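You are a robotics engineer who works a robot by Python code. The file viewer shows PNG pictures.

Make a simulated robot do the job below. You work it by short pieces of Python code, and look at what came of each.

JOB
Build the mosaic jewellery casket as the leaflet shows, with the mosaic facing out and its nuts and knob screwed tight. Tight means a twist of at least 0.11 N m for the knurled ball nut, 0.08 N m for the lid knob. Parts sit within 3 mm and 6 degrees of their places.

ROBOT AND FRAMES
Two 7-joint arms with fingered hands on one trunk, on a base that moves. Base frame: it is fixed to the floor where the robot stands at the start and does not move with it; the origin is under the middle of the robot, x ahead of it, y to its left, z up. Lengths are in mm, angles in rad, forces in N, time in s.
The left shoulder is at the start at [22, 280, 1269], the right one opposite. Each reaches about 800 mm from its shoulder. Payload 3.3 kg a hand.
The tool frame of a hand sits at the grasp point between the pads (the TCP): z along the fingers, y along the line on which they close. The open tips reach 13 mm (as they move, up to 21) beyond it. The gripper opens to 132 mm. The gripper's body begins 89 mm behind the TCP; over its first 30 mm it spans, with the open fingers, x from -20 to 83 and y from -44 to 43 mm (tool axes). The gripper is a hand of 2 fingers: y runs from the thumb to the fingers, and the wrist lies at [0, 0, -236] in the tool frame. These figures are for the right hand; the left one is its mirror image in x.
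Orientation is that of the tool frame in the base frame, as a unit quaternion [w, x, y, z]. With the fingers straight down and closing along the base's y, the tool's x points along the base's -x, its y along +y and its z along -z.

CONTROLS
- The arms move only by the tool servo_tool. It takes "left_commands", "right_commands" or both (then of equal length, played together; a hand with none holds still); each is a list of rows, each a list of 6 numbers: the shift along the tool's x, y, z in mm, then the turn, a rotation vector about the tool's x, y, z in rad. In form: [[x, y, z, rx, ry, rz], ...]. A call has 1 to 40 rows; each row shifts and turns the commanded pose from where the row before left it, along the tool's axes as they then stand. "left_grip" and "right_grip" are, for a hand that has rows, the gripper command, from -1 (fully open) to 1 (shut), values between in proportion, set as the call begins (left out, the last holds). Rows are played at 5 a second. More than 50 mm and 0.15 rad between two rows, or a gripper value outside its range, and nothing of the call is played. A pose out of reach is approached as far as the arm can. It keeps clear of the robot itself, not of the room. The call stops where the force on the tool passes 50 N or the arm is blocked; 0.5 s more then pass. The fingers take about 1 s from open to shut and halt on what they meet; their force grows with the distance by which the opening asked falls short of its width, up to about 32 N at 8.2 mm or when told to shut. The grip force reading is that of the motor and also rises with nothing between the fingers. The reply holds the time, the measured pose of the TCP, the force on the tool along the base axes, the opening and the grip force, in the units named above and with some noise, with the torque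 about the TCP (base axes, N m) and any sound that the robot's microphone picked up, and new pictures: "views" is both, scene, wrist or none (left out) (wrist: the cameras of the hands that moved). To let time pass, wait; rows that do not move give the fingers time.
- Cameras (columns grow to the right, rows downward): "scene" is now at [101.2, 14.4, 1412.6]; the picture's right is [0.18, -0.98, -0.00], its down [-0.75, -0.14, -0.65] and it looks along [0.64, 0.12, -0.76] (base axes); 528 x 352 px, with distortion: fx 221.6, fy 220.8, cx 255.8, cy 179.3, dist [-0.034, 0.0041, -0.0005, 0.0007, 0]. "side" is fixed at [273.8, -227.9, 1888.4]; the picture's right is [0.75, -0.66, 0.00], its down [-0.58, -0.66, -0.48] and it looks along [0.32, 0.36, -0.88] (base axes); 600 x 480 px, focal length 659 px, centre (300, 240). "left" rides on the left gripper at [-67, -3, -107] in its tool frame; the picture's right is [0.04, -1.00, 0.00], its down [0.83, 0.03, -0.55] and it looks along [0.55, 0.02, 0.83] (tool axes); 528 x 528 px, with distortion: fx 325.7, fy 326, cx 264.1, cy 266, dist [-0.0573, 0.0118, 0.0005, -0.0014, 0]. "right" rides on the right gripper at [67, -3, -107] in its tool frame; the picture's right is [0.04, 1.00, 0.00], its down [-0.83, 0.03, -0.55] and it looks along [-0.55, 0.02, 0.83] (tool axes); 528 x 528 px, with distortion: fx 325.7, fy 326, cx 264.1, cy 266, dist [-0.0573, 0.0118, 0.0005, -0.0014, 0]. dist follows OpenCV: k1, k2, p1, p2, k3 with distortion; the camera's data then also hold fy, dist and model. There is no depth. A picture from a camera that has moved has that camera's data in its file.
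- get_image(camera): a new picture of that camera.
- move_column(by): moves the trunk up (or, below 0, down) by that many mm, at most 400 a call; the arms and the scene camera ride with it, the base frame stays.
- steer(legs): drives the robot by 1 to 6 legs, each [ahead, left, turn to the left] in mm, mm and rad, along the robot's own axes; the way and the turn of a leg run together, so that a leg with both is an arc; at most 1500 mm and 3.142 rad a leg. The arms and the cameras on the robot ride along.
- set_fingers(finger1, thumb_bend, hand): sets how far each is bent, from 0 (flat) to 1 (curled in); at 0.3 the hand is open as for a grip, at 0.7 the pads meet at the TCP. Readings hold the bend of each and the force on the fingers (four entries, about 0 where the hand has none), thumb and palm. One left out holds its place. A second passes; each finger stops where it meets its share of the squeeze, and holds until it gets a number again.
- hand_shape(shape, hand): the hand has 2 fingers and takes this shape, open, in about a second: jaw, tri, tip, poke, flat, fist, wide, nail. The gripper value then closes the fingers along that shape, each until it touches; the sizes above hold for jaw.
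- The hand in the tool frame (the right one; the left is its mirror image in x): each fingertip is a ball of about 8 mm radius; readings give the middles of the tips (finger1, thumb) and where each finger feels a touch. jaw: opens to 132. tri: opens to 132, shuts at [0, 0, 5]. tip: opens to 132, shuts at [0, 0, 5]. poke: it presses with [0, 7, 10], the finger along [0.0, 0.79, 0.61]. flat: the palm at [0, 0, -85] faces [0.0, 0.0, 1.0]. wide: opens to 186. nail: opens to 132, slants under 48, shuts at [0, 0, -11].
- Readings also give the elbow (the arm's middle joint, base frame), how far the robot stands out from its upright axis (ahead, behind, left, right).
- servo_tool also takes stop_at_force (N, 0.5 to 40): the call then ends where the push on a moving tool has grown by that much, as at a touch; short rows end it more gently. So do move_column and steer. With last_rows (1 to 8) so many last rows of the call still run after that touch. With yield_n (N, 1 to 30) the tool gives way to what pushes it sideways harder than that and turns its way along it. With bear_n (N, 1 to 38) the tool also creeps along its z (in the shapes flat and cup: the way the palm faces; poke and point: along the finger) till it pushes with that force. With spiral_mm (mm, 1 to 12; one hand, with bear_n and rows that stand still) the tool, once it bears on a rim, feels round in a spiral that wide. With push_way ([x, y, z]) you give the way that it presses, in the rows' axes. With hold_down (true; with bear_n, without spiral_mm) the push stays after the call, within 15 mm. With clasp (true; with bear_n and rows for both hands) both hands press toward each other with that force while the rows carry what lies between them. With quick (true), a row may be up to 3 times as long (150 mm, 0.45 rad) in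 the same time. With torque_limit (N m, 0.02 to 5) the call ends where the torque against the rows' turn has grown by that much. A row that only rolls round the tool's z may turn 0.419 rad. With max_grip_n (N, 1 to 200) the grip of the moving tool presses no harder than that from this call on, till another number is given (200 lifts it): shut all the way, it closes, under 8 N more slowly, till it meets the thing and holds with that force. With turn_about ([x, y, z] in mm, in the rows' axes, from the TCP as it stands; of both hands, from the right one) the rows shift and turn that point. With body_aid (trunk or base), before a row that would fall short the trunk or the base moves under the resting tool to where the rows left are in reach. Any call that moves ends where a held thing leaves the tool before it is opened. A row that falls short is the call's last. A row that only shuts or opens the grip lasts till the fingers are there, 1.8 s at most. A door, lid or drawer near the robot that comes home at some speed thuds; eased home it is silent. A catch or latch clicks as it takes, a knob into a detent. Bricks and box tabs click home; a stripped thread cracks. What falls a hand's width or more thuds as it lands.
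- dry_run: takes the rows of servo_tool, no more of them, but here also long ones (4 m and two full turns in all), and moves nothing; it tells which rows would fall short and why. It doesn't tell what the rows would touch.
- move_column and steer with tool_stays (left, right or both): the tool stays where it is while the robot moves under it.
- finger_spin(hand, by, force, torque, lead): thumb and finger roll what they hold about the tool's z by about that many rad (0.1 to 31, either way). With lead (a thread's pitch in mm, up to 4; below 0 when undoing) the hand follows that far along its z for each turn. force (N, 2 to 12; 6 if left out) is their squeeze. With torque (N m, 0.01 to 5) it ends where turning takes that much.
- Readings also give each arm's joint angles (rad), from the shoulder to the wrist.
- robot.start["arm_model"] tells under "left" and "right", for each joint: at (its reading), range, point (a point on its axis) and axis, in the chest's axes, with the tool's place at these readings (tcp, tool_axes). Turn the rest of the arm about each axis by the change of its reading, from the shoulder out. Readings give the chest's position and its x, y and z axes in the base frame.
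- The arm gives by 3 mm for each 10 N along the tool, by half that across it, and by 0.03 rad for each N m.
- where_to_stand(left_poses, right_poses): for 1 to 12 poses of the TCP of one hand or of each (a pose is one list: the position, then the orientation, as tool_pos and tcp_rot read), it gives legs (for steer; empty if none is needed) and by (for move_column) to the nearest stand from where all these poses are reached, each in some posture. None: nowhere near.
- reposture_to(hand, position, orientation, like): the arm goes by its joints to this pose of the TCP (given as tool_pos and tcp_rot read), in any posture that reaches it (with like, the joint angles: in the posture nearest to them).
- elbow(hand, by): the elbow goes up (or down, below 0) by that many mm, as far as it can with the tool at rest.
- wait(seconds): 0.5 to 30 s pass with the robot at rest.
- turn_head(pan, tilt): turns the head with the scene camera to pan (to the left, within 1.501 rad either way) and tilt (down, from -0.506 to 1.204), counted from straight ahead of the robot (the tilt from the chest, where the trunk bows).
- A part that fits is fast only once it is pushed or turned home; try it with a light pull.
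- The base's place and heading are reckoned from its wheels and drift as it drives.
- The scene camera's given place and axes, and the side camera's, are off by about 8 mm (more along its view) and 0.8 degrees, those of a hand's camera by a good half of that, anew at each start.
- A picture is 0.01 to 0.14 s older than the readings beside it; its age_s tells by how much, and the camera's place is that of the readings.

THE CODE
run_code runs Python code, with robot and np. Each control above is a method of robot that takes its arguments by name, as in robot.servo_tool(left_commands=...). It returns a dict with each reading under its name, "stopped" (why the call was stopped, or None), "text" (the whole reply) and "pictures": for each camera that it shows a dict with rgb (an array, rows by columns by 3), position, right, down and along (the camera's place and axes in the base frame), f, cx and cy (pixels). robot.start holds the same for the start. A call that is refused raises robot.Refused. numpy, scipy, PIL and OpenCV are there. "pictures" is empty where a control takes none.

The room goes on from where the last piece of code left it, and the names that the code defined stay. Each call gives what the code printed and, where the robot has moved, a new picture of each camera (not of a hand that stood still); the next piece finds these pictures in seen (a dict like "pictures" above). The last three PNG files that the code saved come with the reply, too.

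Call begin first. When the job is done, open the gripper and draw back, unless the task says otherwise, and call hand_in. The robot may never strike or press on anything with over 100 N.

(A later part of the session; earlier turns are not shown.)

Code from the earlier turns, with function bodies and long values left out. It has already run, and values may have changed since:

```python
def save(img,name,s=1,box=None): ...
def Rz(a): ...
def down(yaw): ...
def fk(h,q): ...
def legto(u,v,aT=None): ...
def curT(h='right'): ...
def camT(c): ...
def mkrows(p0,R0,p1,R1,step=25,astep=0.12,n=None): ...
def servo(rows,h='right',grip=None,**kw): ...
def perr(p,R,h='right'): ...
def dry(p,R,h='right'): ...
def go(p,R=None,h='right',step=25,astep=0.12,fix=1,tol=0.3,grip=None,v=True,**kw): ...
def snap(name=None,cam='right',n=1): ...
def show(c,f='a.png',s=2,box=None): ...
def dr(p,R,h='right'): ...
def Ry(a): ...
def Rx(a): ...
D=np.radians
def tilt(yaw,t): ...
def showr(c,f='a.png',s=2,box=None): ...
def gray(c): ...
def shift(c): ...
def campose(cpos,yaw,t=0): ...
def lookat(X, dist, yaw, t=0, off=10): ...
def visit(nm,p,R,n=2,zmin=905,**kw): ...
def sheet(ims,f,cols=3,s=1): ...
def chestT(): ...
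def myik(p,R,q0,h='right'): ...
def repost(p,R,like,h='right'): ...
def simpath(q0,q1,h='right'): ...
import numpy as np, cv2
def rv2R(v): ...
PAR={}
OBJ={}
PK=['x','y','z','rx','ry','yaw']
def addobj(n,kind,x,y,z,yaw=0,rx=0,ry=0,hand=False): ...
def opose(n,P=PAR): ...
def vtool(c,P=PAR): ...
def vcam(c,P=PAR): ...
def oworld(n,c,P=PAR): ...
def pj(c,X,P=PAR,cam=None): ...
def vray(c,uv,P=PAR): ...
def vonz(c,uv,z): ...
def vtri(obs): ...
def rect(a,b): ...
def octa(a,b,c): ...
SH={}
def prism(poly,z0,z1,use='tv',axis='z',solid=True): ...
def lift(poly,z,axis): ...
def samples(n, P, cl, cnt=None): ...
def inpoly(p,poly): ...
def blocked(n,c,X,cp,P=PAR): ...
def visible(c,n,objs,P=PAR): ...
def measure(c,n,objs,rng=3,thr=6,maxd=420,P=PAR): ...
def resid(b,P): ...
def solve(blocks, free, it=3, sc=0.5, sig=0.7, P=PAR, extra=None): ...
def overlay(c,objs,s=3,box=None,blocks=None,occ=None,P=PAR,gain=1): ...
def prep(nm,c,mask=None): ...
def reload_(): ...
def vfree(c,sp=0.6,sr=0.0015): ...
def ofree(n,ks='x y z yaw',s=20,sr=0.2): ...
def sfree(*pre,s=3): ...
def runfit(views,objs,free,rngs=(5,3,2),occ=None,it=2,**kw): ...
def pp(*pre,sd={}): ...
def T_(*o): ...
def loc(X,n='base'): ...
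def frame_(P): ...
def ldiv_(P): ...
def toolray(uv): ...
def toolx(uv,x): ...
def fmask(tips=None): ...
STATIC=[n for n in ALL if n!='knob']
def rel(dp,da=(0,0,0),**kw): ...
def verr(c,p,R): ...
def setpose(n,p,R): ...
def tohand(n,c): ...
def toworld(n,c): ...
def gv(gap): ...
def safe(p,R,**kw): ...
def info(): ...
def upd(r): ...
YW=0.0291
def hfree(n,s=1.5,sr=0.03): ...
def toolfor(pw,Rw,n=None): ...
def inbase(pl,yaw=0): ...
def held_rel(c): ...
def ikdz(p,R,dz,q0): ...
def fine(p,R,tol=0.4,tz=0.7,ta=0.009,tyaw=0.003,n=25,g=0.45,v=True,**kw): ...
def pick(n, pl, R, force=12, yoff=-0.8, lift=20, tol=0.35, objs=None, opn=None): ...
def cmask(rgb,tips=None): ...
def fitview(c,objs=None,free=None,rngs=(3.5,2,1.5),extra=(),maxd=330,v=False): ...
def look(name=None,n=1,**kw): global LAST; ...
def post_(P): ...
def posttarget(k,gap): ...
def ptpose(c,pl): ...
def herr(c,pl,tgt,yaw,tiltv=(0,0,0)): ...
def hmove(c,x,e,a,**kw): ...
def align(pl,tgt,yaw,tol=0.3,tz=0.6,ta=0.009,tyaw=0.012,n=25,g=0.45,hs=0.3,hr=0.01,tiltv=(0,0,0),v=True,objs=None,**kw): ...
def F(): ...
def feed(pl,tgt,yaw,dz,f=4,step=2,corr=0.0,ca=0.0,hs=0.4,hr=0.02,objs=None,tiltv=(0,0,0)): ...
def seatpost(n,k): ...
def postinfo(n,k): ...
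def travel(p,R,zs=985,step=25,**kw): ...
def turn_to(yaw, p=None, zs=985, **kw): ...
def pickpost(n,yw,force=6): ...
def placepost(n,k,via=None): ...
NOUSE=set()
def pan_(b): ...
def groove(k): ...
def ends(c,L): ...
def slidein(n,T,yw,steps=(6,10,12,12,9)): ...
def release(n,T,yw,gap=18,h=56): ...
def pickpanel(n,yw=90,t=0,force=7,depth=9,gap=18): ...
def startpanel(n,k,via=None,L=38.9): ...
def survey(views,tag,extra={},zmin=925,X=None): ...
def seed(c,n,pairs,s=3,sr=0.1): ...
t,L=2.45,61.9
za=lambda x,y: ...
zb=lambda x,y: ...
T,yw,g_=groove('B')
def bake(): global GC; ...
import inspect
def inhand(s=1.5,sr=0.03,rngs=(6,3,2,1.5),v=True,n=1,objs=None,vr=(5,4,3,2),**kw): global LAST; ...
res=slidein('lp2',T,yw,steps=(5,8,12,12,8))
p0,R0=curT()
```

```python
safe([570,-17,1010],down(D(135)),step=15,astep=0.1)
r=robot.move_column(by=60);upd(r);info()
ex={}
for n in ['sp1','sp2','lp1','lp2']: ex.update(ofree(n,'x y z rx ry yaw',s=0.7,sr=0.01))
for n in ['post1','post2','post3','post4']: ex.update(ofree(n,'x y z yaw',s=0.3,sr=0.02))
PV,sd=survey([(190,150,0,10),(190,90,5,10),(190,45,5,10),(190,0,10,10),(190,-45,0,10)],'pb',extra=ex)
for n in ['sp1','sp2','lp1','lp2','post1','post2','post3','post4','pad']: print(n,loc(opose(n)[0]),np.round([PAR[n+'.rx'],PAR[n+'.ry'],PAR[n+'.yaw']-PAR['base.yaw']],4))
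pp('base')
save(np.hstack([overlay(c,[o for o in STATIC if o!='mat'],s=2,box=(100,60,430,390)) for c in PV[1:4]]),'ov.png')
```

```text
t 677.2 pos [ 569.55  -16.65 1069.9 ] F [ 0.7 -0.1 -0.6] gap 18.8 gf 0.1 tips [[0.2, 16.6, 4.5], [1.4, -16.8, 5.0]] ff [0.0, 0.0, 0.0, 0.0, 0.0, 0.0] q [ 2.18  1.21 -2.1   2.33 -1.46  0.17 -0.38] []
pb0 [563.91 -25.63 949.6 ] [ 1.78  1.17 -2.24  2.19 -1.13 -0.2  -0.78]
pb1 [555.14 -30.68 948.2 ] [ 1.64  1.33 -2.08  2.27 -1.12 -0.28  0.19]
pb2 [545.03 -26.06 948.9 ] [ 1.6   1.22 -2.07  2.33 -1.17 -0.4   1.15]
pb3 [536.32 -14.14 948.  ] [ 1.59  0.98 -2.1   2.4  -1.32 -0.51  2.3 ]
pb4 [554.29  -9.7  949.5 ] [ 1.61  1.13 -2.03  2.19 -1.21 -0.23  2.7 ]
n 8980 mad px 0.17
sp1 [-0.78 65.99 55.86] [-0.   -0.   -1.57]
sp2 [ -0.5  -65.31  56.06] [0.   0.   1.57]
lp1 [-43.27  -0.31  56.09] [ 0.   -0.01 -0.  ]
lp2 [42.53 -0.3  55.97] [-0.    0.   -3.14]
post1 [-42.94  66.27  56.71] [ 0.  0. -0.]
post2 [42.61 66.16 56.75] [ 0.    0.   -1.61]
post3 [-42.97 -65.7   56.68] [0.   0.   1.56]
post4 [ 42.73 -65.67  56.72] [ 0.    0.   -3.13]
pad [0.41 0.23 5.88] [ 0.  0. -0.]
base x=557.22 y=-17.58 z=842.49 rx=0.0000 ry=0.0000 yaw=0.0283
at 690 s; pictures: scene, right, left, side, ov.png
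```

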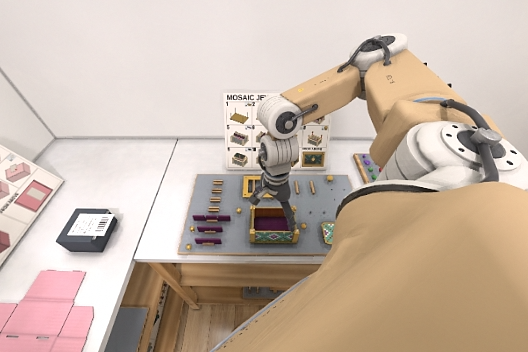

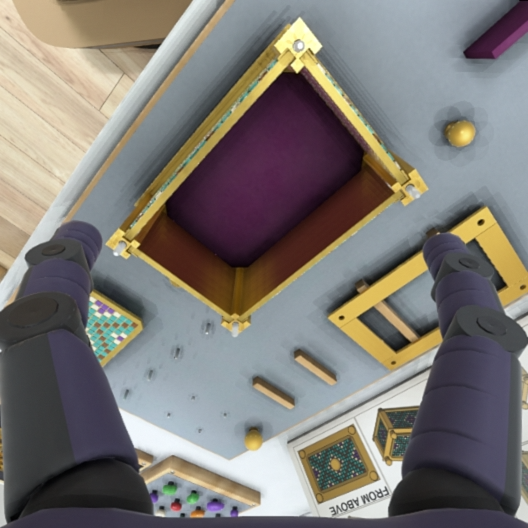

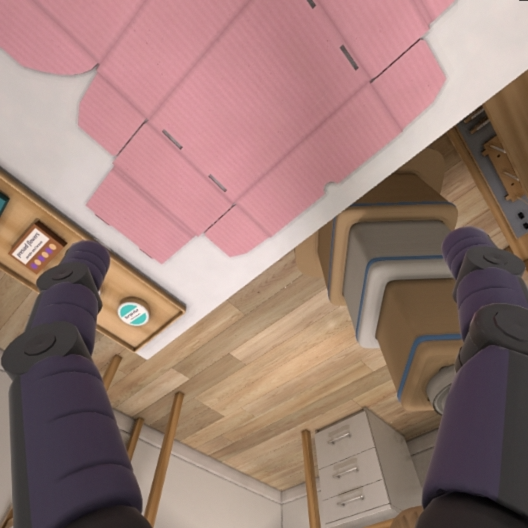

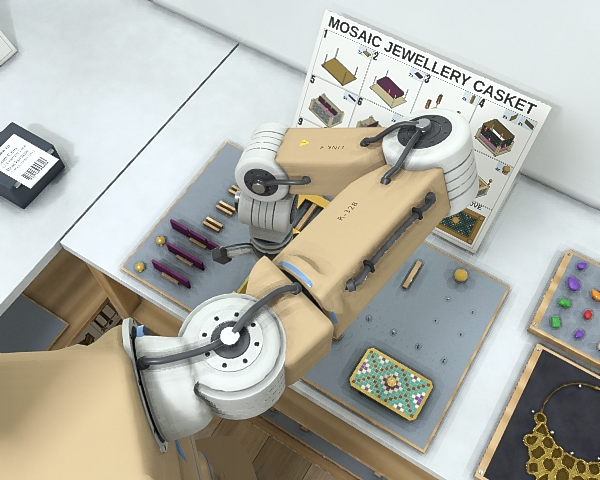

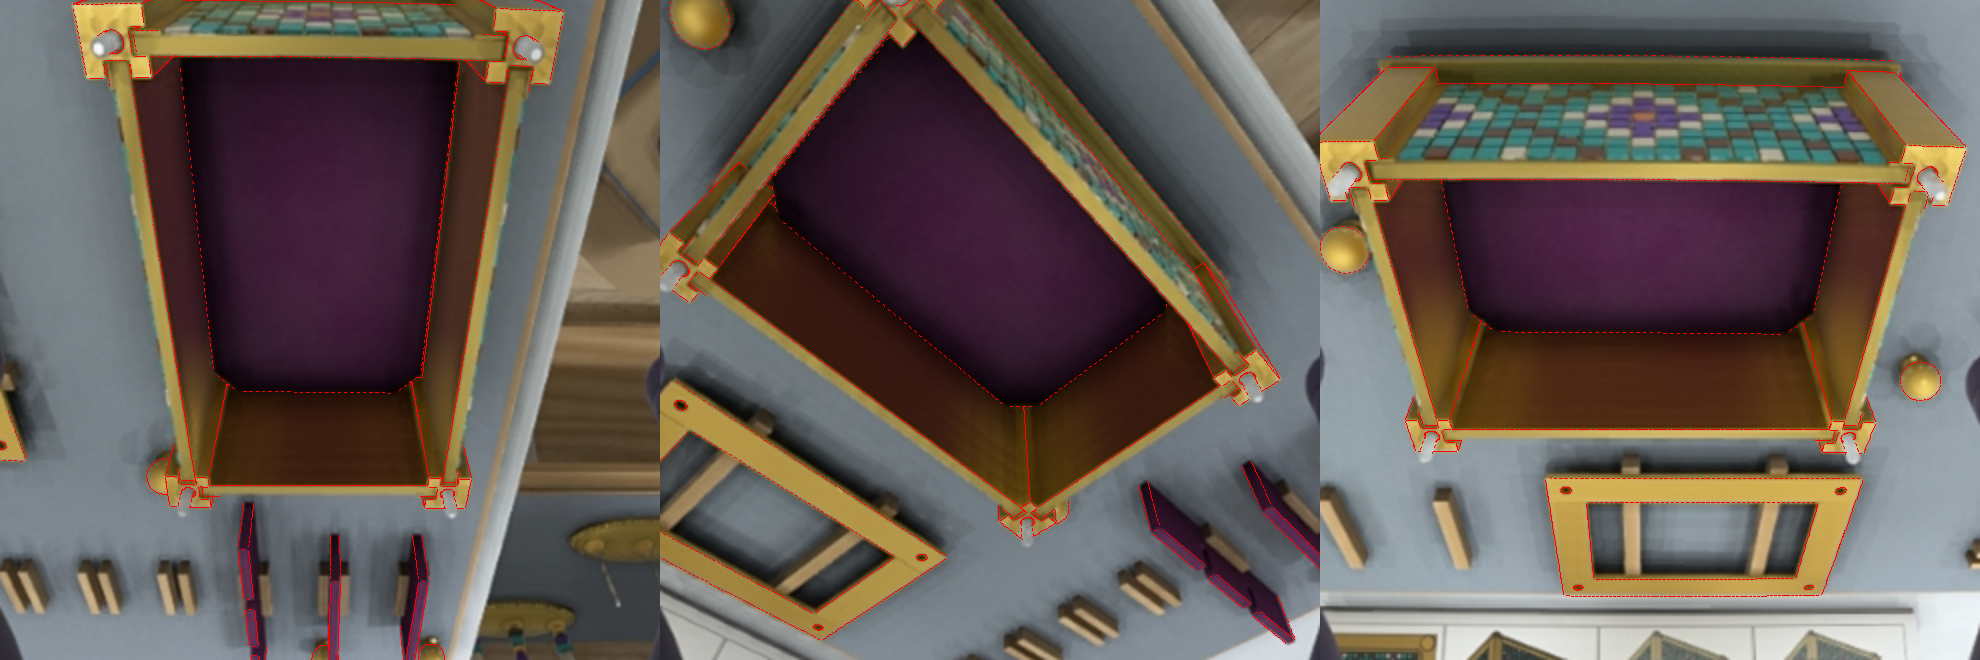

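```python
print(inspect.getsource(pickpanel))
print([ (k,round(v,2)) for k,v in PAR.items() if k.split('.')[0] in ('LD','SD','LP','SP','PAD','FRM','LID','NUT','KNOB','BASE','POST')])
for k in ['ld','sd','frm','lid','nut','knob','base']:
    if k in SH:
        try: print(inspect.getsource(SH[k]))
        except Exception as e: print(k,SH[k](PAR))
print({n:OBJ[n] for n in OBJ})
p0,R0=curT();safe([p0[0],p0[1],975],R0,step=15)
safe([560,80,975],down(D(30)),step=20)
X=np.array([545,188,850.])
ex={}
for n in ['ld','sd1','sd2']: ex.update(ofree(n,'x y z rx ry yaw',s=0.7,sr=0.01))
PV,sd=survey([(150,20,10,10),(150,60,5,10),(150,90,0,10),(150,130,5,10)],'dv',extra=ex,X=X,zmin=885)
for n in ['ld','sd1','sd2']: pp(n)
save(np.hstack([overlay(c,[o for o in STATIC if o!='mat'],s=2,box=(64,20,464,420)) for c in PV[0:3:2]]),'ov.png')
```

```text
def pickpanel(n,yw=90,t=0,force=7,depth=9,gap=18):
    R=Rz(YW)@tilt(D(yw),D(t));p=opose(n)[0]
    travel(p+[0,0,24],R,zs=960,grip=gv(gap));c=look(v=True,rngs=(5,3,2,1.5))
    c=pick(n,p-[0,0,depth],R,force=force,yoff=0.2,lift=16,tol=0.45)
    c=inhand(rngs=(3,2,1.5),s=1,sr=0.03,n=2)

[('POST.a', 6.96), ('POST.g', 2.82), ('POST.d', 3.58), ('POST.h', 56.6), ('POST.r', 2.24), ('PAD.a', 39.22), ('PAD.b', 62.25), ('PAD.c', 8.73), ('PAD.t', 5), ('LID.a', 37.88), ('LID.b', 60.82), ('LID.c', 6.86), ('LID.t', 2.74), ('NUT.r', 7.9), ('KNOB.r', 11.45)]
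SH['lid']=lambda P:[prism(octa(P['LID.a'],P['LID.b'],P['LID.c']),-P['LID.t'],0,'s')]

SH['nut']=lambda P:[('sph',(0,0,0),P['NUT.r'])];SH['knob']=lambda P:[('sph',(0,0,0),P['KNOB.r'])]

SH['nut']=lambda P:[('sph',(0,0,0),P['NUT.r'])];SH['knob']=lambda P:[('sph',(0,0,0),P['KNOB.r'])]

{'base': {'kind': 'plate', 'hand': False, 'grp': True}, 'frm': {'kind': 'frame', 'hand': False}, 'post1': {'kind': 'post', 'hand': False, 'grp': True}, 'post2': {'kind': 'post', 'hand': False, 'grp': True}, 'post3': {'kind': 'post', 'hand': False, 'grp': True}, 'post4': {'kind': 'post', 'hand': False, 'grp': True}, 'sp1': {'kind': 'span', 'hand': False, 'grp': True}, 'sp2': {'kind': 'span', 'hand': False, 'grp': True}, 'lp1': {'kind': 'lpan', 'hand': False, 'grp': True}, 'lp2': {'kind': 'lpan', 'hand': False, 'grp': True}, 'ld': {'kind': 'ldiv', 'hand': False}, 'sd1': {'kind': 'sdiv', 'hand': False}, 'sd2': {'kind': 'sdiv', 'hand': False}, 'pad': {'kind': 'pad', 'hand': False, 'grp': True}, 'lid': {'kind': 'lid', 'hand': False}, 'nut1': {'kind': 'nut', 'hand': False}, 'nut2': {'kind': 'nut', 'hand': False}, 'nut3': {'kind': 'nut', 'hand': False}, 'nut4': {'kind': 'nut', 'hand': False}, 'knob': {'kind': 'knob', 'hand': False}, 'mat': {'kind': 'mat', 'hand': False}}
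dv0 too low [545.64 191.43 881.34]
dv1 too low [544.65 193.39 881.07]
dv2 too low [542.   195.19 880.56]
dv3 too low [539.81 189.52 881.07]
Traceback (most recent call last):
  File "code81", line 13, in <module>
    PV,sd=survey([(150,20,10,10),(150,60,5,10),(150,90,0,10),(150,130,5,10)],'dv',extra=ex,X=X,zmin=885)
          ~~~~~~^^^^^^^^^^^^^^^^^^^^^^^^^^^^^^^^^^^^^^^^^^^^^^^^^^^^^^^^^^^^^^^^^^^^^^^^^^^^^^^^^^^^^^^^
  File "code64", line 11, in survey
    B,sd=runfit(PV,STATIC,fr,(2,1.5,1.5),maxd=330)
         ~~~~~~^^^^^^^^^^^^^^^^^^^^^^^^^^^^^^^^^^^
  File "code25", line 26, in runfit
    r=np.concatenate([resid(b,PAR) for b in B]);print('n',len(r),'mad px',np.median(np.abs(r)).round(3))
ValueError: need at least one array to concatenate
at 694 s; pictures: scene, right, side
```

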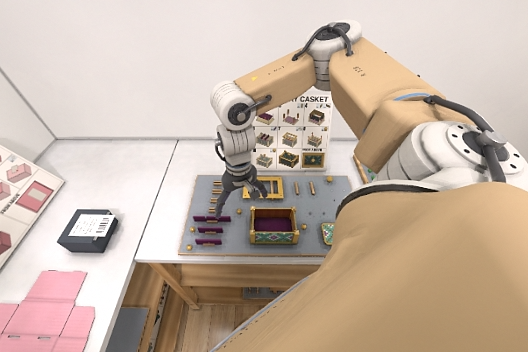

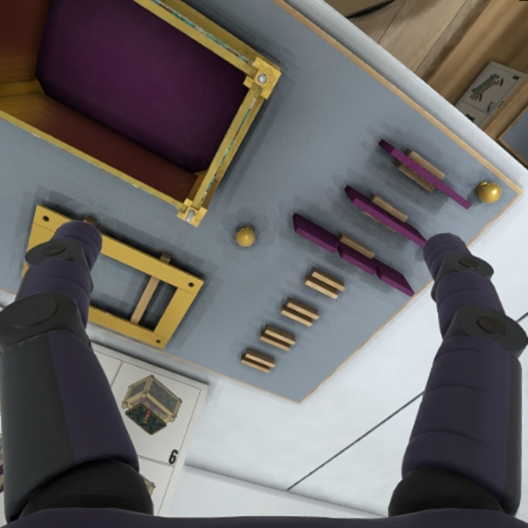

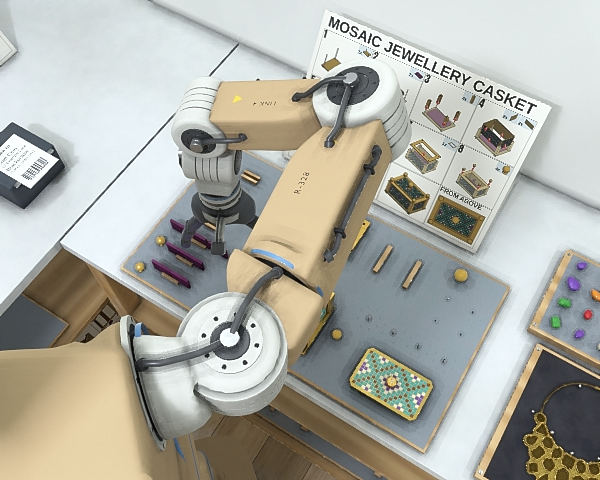

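```python
print(SH['ldiv'](PAR));print(SH['sdiv'](PAR))
safe([545,190,975],down(D(30)),step=20)
PV,sd=survey([(175,10,10,10),(175,50,5,10),(175,90,0,10),(175,135,5,10)],'dv',extra=ex,X=X,zmin=880)
for n in ['ld','sd1','sd2']: pp(n)
save(np.hstack([overlay(c,[o for o in STATIC if o!='mat'],s=2.5,box=(64,20,464,420)) for c in PV[0:3:2]]),'ov.png')
```

```text
[('pr', array([[  2.39,  62.5 ],
       [ -2.39,  62.5 ],
       [ -2.39, -62.5 ],
       [  2.39, -62.5 ]]), -30, -15.0, '', 'z', True), ('pr', array([[  2.39,  62.5 ],
       [ -2.39,  62.5 ],
       [ -2.39, -62.5 ],
       [  2.39, -62.5 ]]), -30, 0, 'v', 'z', False), ('pr', array([[  2.39, -25.07],
       [ -2.39, -25.07],
       [ -2.39, -62.5 ],
       [  2.39, -62.5 ]]), -15.0, 0, 't', 'z', True), ('pr', array([[  2.39,  16.98],
       [ -2.39,  16.98],
       [ -2.39, -16.98],
       [  2.39, -16.98]]), -15.0, 0, 't', 'z', True), ('pr', array([[ 2.39, 62.5 ],
       [-2.39, 62.5 ],
       [-2.39, 25.07],
       [ 2.39, 25.07]]), -15.0, 0, 't', 'z', True)]
[('pr', array([[  2.39,  39.55],
       [ -2.39,  39.55],
       [ -2.39, -39.55],
       [  2.39, -39.55]]), -30, 0, 'tv', 'z', True)]
dv0 [532.06 190.03 899.  ] [ 1.46  0.38 -1.97  1.59 -1.19 -0.29  1.94]
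dv1 [538.53 183.66 905.2 ] [ 1.54  0.48 -2.07  1.61 -1.02 -0.13  1.15]
dv2 [540.67 186.68 904.2 ] [ 1.59  0.4  -2.18  1.49 -0.97  0.06  0.43]
dv3 [548.76 178.38 902.1 ] [ 1.6   0.49 -2.22  1.53 -0.85  0.08 -0.4 ]
n 2201 mad px 0.109
ld x=585.14 y=188.10 z=859.75 rx=0.0004 ry=-0.0047 yaw=0.0300
sd1 x=543.21 y=186.94 z=859.68 rx=0.0002 ry=0.0000 yaw=0.0294
sd2 x=501.18 y=185.73 z=859.57 rx=0.0007 ry=-0.0034 yaw=0.0298
at 705 s; pictures: scene, right, side, ov.png
```

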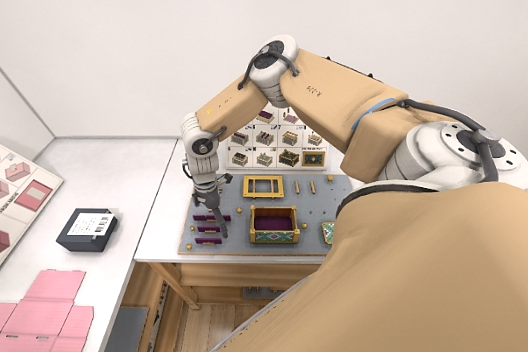

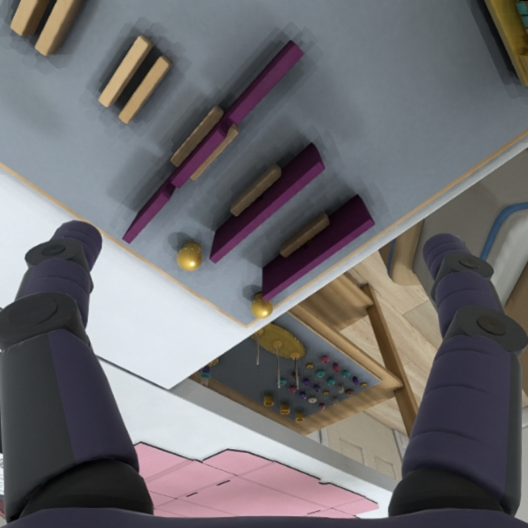

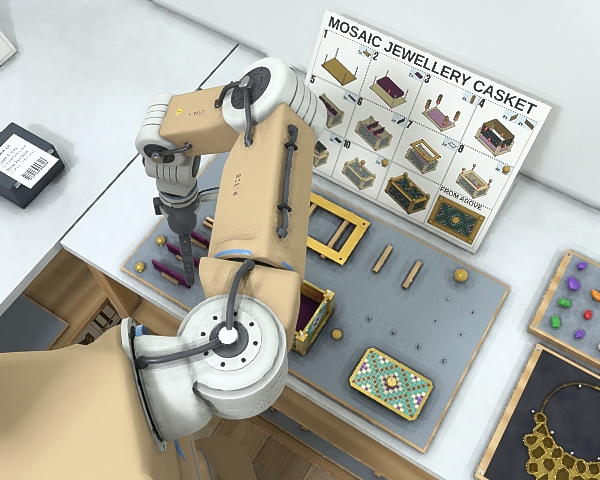

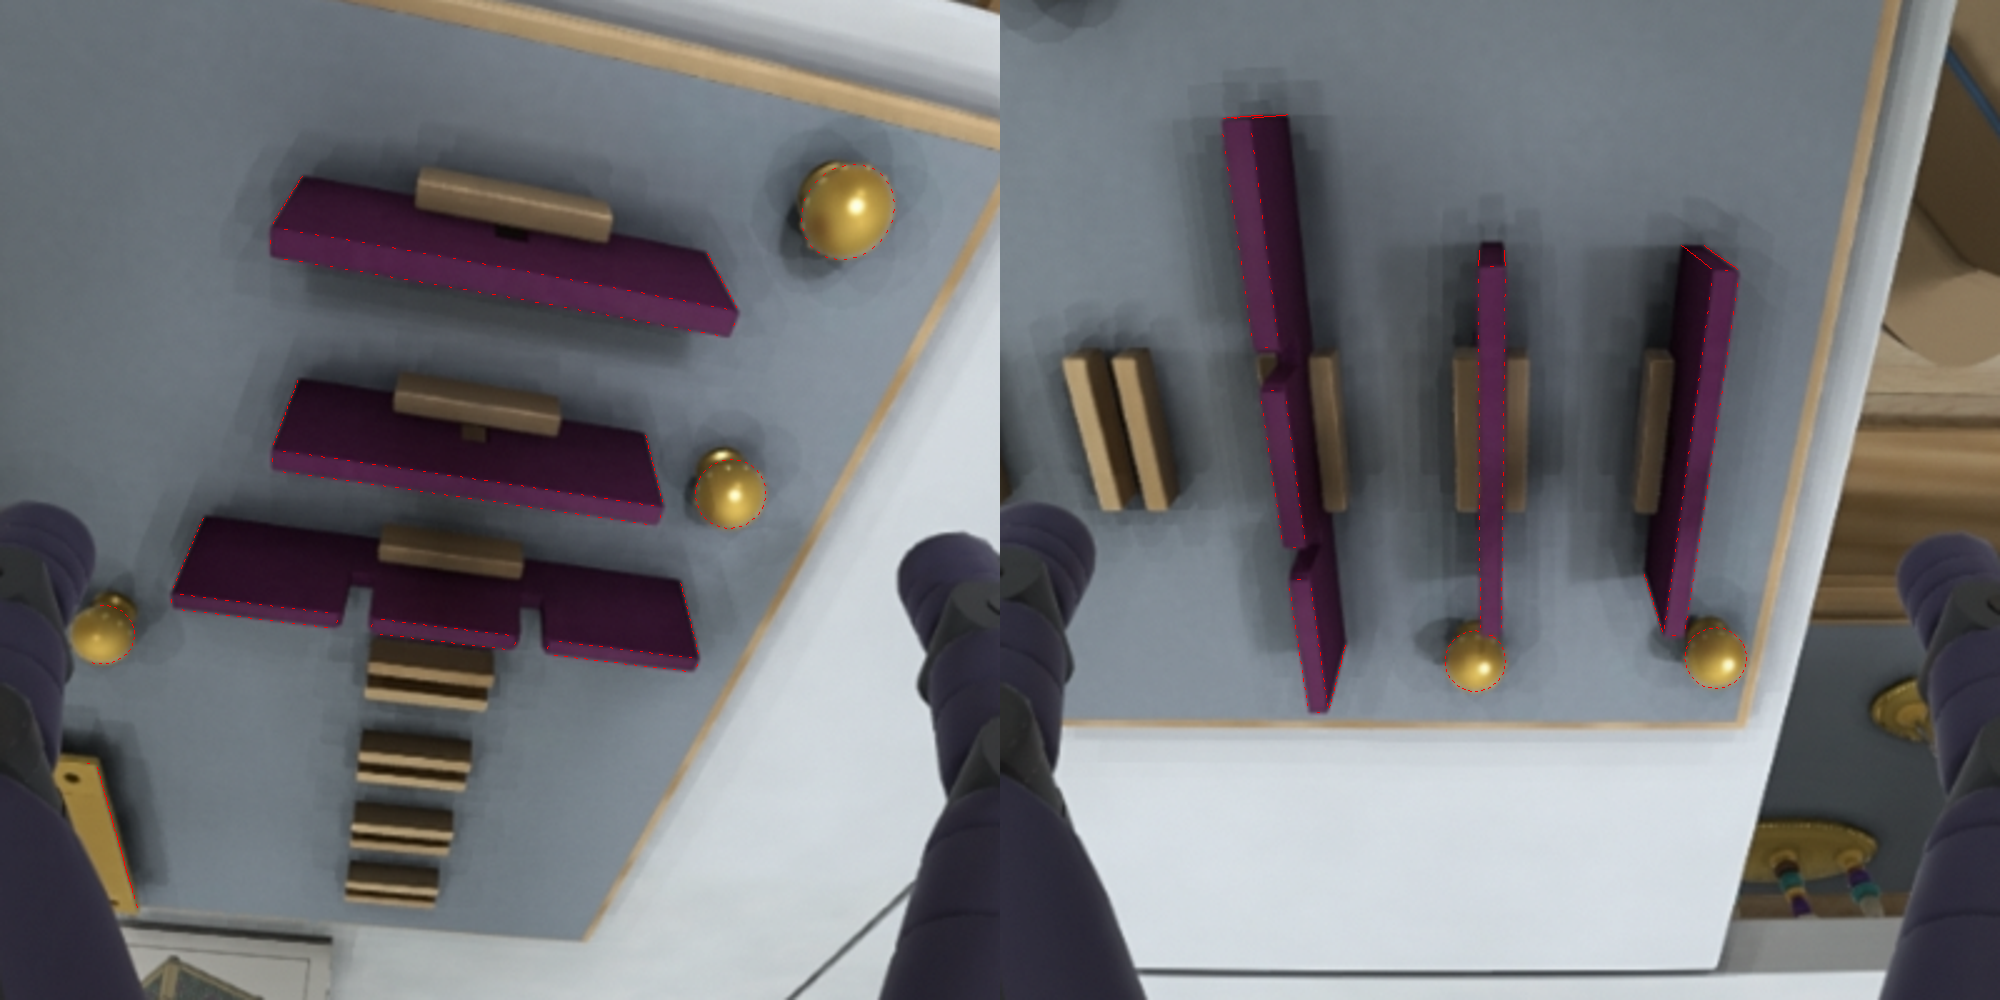

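```python
safe([560,185,930],down(D(110)),step=15)
R=Rz(YW)@tilt(D(90),0);p=opose('ld')[0]
safe(p+[0,0,60],R,step=15,grip=gv(18));safe(p+[0,0,22],R,step=12);c=look(v=True,rngs=(5,3,2,1.5))
c=pick('ld',p-[0,0,3.6],R,force=6,yoff=0.2,lift=5,tol=0.4)
save(overlay(LAST,['ld','sd1','sd2','nut2','nut1'],s=2),'ov.png')
```

```text
{'ld': (100, 0.23), 'sd1': (56, 0.18), 'sd2': (75, 0.14), 'nut2': (24, 0.45), 'mat': (113, 0.09)} corr [-0.08  0.13 -0.34 -0.78  0.45 -0.46]
fine [0.81, 0.38, 0.71, 0.43, 0.21] [-0.08 -0.19  0.19] [-3.4 -4.6 -1.8]
ld x=-0.19 y=0.28 z=-1.21 rx=-0.0093 ry=0.0033 yaw=-1.5717
t 713.7 pos [586.24 188.28 860.4 ] F [ 0.05 -0.54 -0.9 ] gap 1.2 gf 6.3 tips [[-0.2, 9.3, 5.1], [0.1, -7.7, 4.9]] ff [5.4, 0.1, 0.0, 0.0, 5.4, 0.0] q [ 1.42  0.39 -2.12  1.17 -0.95  0.09  0.14] [('right_touch', [[0.1, 2.0, 4.5], [0.5, -1.8, 5.0]])]
t 714.3 pos [585.97 188.78 867.3 ] F [1.   0.23 0.9 ] gap 1.2 gf 6.1 tips [[-0.2, 9.3, 5.1], [0.1, -7.7, 4.9]] ff [5.4, 0.0, 0.0, 0.0, 5.4, 0.0] q [ 1.44  0.4  -2.11  1.19 -0.96  0.09  0.14] [('right_touch', [[0.0, 2.9, 4.4], [-0.4, -2.6, 5.7]])]
{'sd1': (57, 0.17), 'sd2': (75, 0.12), 'nut1': (7, 0.04), 'nut2': (29, 0.37), 'mat': (106, 0.11), 'ld': (103, 0.14)} corr [ 0.12 -0.3  -0.47  0.62 -1.76 -0.19]
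ld x=-0.01(0.085) y=0.39(0.04) z=-0.48(0.27) rx=-0.0170(0.0074) ry=0.0072(0.0054) yaw=-1.5734(0.00097)
at 714 s; pictures: scene, right, side, ov.png
```

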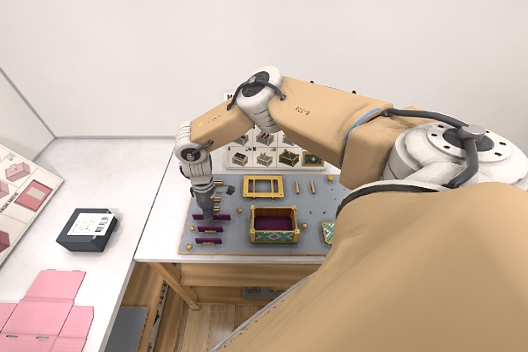

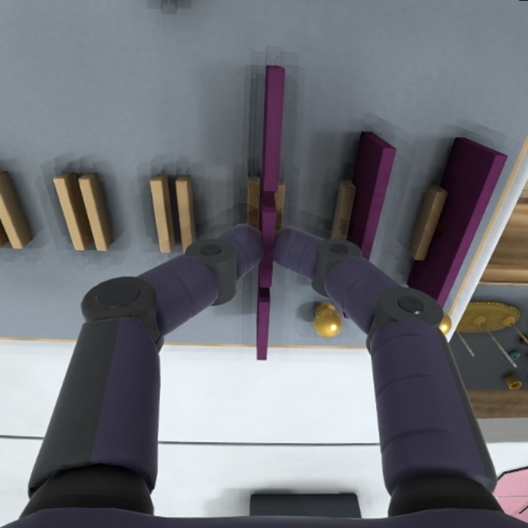

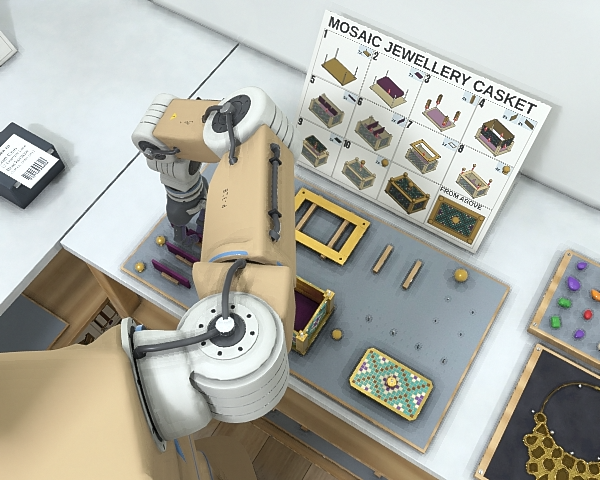

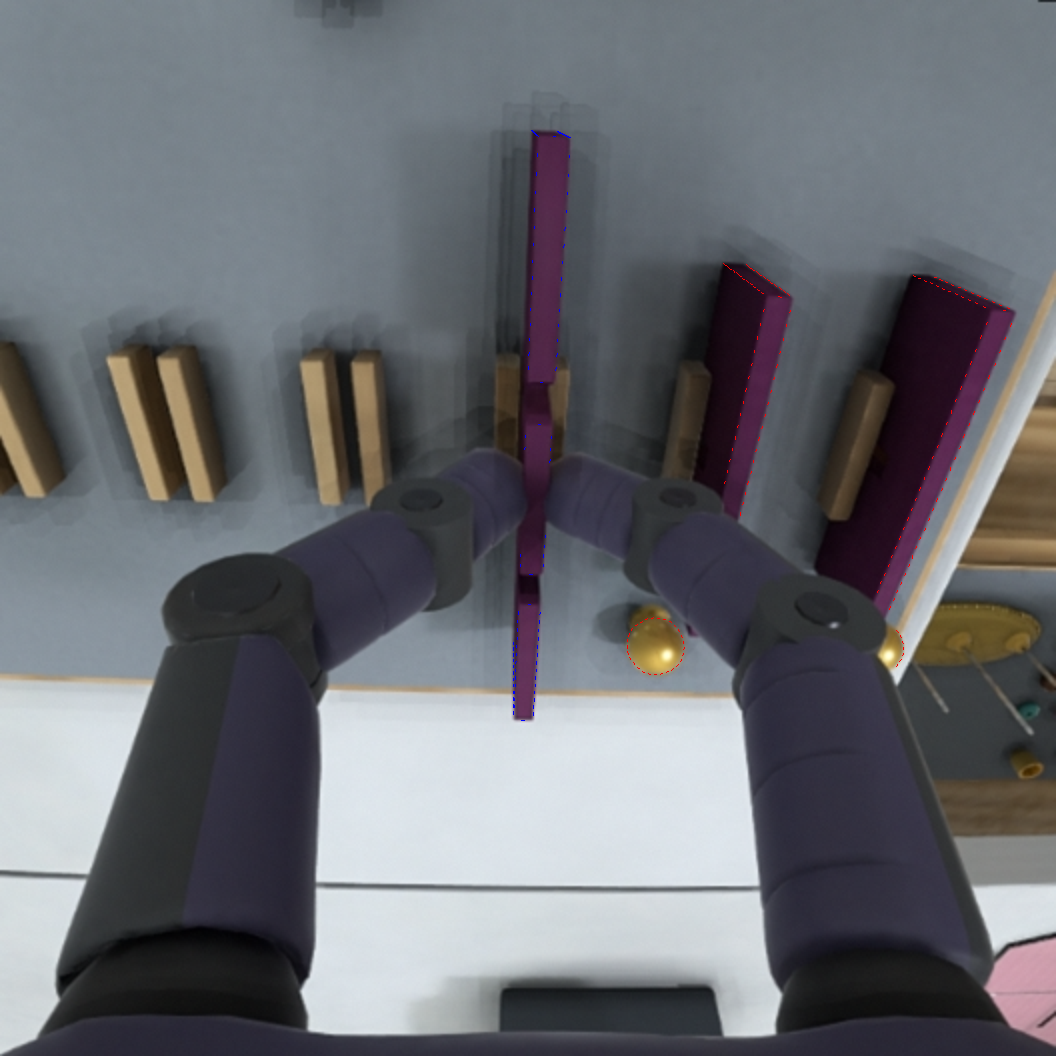

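```python
robot.wait(seconds=4);c=inhand(rngs=(3,2,1.5),s=1,sr=0.03,n=2)
rel([0,0,14],step=6);c=inhand(rngs=(3,2,1.5),s=1,sr=0.03,n=2)
PD=[0,0,-30]
if abs(PAR['ld.z']+0.8)<1.2:
    p0,R0=curT();safe([p0[0],p0[1],955],R0,step=15)
    pT,R=toolfor(*inbase([-0.3,0.3,30+75],0));print(pT)
    safe([pT[0],pT[1],955],R,step=15);safe(pT,R,step=10);info()
    c=inhand(rngs=(4,3,2,1.5),s=0.5,sr=0.02,n=2)
    print(ptpose(c,[0,-62.5,-30]),ptpose(c,[0,62.5,-30]))
    save(overlay(LAST,['ld','sp1','sp2','lp1','lp2','post1','post2','post3','post4','pad'],s=2),'ov.png')
```

```text
{'sd1': (56, 0.2), 'sd2': (75, 0.15), 'nut1': (8, 0.22), 'nut2': (27, 0.65), 'mat': (105, 0.53), 'ld': (103, 0.16)} corr [ 0.1  -0.31 -1.02  0.03  2.22 -2.51]
ld x=-0.03(0.086) y=0.37(0.041) z=-0.38(0.27) rx=-0.0138(0.0073) ry=0.0065(0.0054) yaw=-1.5730(0.00098)
{'sd1': (57, 0.19), 'sd2': (83, 0.11), 'nut2': (19, 0.35), 'mat': (113, 0.11), 'ld': (103, 0.11)} corr [ 0.67  0.29 -0.05  0.6  -1.19 -0.54]
ld x=-0.01(0.086) y=0.38(0.039) z=-0.42(0.27) rx=-0.0128(0.0074) ry=0.0069(0.0054) yaw=-1.5725(0.00095)
[557.29 -17.31 947.9 ]
t 725.2 pos [557.97 -16.71 947.9 ] F [ 0.82  1.01 -0.7 ] gap 1.2 gf 5.7 tips [[-0.2, 9.3, 5.1], [0.1, -7.7, 4.9]] ff [5.5, 0.0, 0.0, 0.0, 5.5, 0.1] q [ 1.66  1.16 -2.1   2.18 -1.16 -0.22  0.25] [('right_touch', [[-0.1, 2.5, 5.2], [-0.2, -2.2, 5.0]])]
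{'base': (55, 0.19), 'frm': (190, 0.12), 'sd1': (65, 0.32), 'sd2': (77, 0.1), 'mat': (92, 0.06), 'pad': (110, 0.22), 'post1': (47, 0.11), 'post3': (193, 0.19), 'post4': (149, 0.24), 'sp1': (43, 0.09), 'sp2': (78, 0.2), 'lp1': (160, 0.22), 'lp2': (82, 0.15), 'ld': (100, 0.24)} corr [-0.35 -0.69  0.37 -1.3   0.55  0.48]
ld x=-0.05(0.09) y=0.29(0.049) z=-0.38(0.26) rx=-0.0078(0.0075) ry=0.0045(0.0058) yaw=-1.5745(0.0012)
[ -0.29 -61.09  74.74] [-0.03 63.91 75.37]
at 725 s; pictures: scene, right, side, ov.png
```

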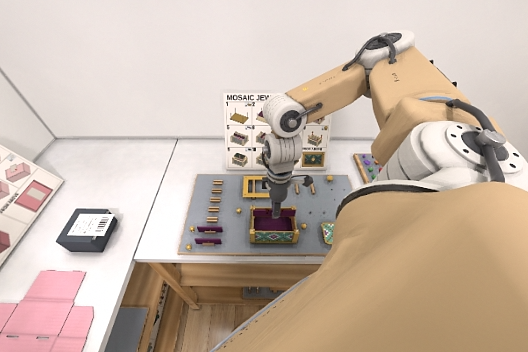

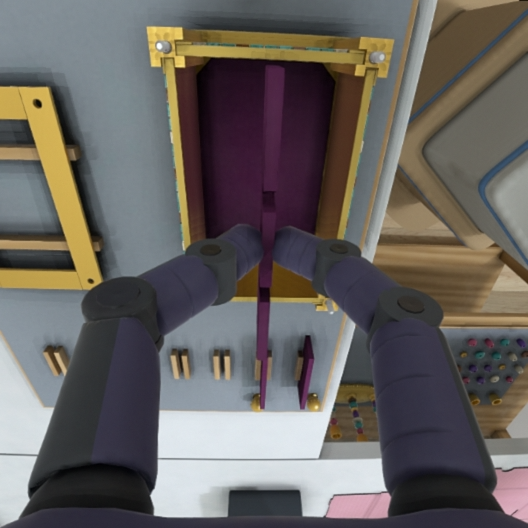

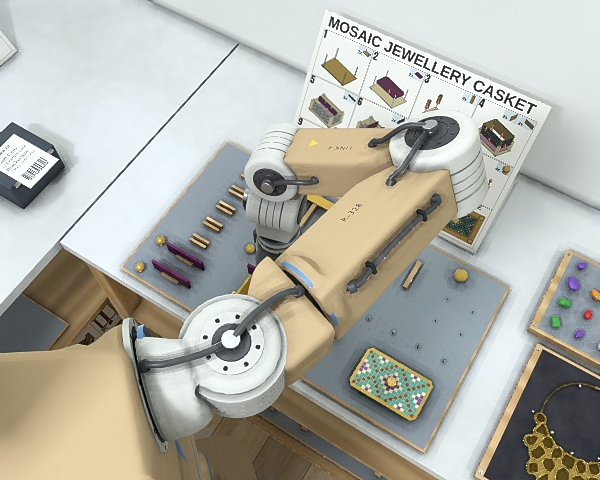

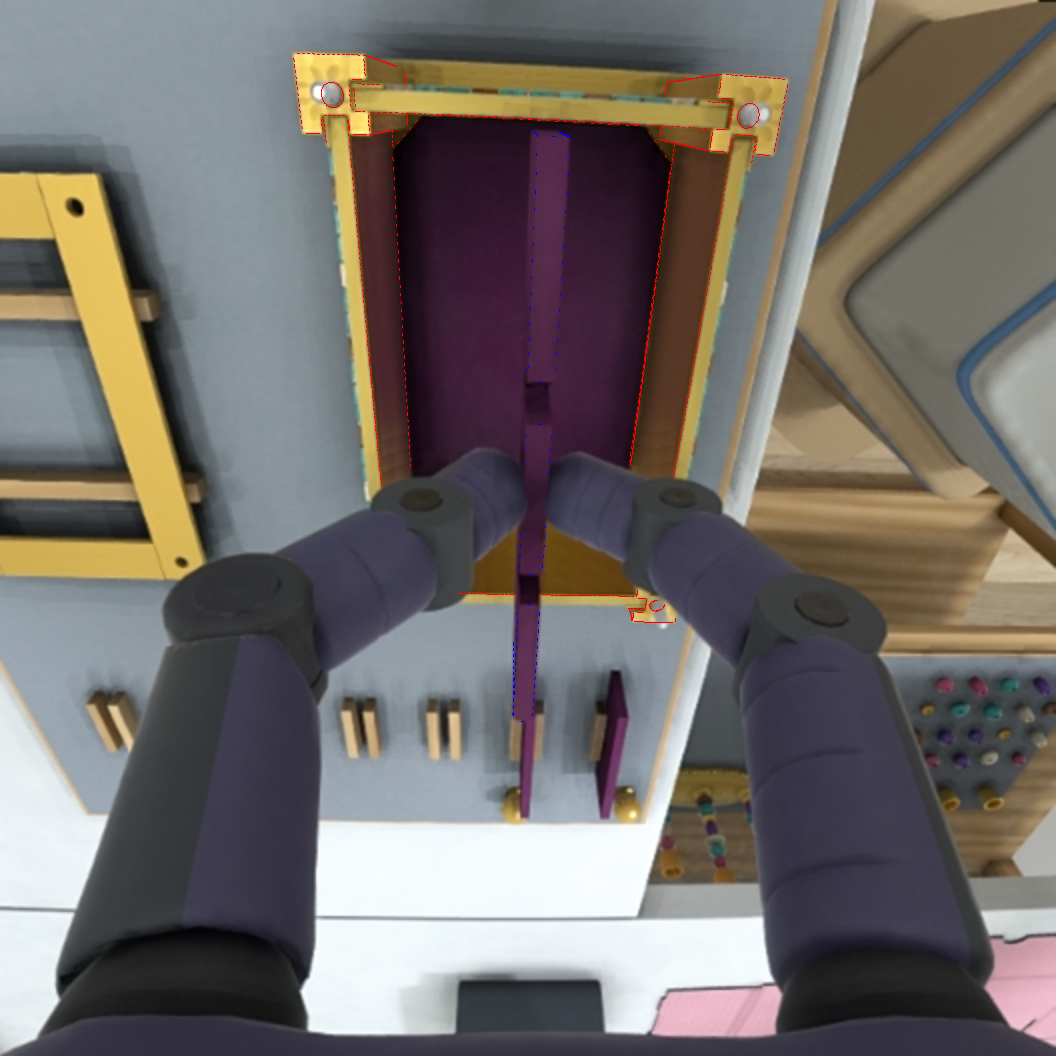

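```python
TD=np.array([-0.3,0.35,0])
for k,v in zip(PK,[-0.02,0.36,-0.5,-0.013,0.006,-1.5728]): PAR['ld.'+k]=v
e,a,x=herr(LAST,PD,TD+[0,0,61],0);hmove(LAST,x,e,a*0,step=4,stop_at_force=2)
c=align(PD,TD+[0,0,58],0,tol=0.25,tz=0.6,tyaw=0.004,hs=0.05,hr=0.001,n=40,g=0.4);print(c['ok'],ptpose(c,[0,-62.5,-30]),ptpose(c,[0,62.5,-30]),c['hres'])
if c['ok']:
    st=feed(PD,TD,0,5,f=2,step=1,hs=0.3,hr=0.01);print(st,ptpose(LAST,[0,-62.5,-30]),ptpose(LAST,[0,62.5,-30]),LAST['hres'])
save(overlay(LAST,['ld','sp1','sp2','lp1','lp2','post1','post2','post3','post4','pad'],s=2),'ov.png')
```

```text
align [0.68, 0.69, 0.61, 0.66, 0.18] [ 0.07 -0.16  0.41] [-3.5  0.3  0.6]
ld x=-0.05 y=0.36 z=-0.48 rx=-0.0130 ry=0.0059 yaw=-1.5733
True [ -0.41 -61.98  57.38] [-0.33 63.02 57.81] [0.18052989508023298]
pt [-1.16  0.64 53.31] ang [  5. -16.  -1.] F [ 0.2  0.3 -0.4] inhand [   -0.1     0.6    -0.5   -29.1     4.2 -1573.3]
None [ -1.2  -61.86  53.01] [-1.11 63.14 53.61] [0.17807142142467672]
at 730 s; pictures: scene, right, side, ov.png
```

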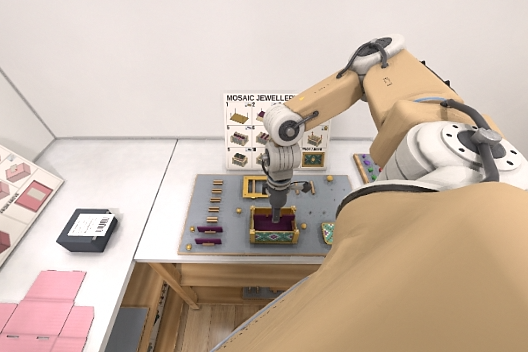

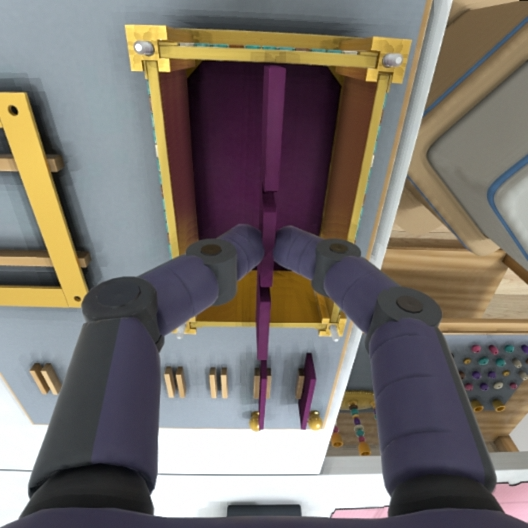

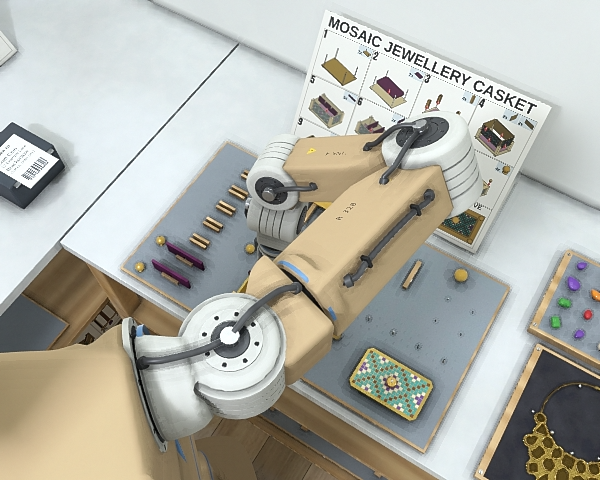

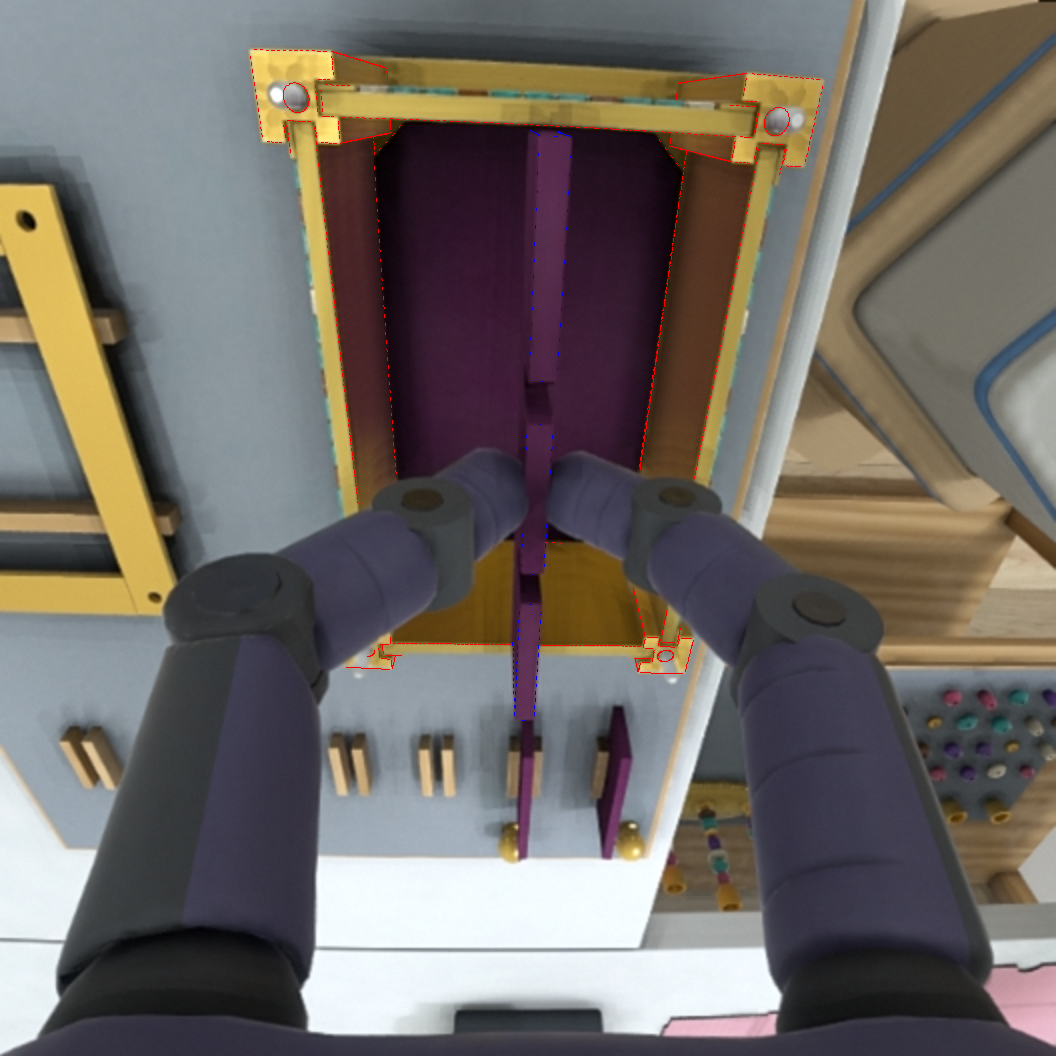

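```python
for dz in (8,12,12,9):
    st=feed(PD,TD,0,dz,f=2.5,step=3,corr=0.6,hs=0.15,hr=0.004)
    if st: print(st);break
print(ptpose(LAST,[0,-62.5,-30]),ptpose(LAST,[0,62.5,-30]),ptpose(LAST,[0,0,0]),LAST['hres']);info()
save(overlay(LAST,['ld','sp1','sp2','lp1','lp2','post1','post2','post3','post4','pad'],s=2),'ov.png')
```

```text
pt [-0.75  0.41 45.18] ang [  7. -20.  -0.] F [-0.   0.  -0.5] inhand [   -0.1     0.6    -0.5   -32.3     2.4 -1572.8]
pt [ 0.43  0.33 32.71] ang [  3. -18.   0.] F [-0.3 -0.2 -0.2] inhand [   -0.2     0.5    -0.4   -30.5     6.8 -1571.9]
pt [-1.1   0.1  20.34] ang [  3. -18.   1.] F [ 0.1  0.1 -0.3] inhand [   -0.4     0.5    -0.3   -30.9     6.4 -1571.9]
pt [-0.63  0.33 11.89] ang [  3. -18.   0.] F [-0.   0.1  0. ] inhand [   -0.7     0.5    -0.3   -31.2     6.5 -1572. ]
[ -0.6  -62.17  11.74] [-0.66 62.83 12.03] [-1.18  0.26 41.88] [0.20642561831629588]
t 737.0 pos [555.89 -17.04 885.1 ] F [-0.26  0.18  0.  ] gap 1.1 gf 6.1 tips [[-0.2, 9.5, 4.8], [0.1, -7.7, 4.9]] ff [5.9, 0.0, 0.0, 0.1, 5.8, 0.0] q [ 1.41  1.09 -2.1   2.   -0.96 -0.33  0.12] [('right_touch', [[-0.2, 2.5, 4.8], [-0.2, -1.2, 5.2]])]
at 737 s; pictures: scene, right, side, ov.png
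```

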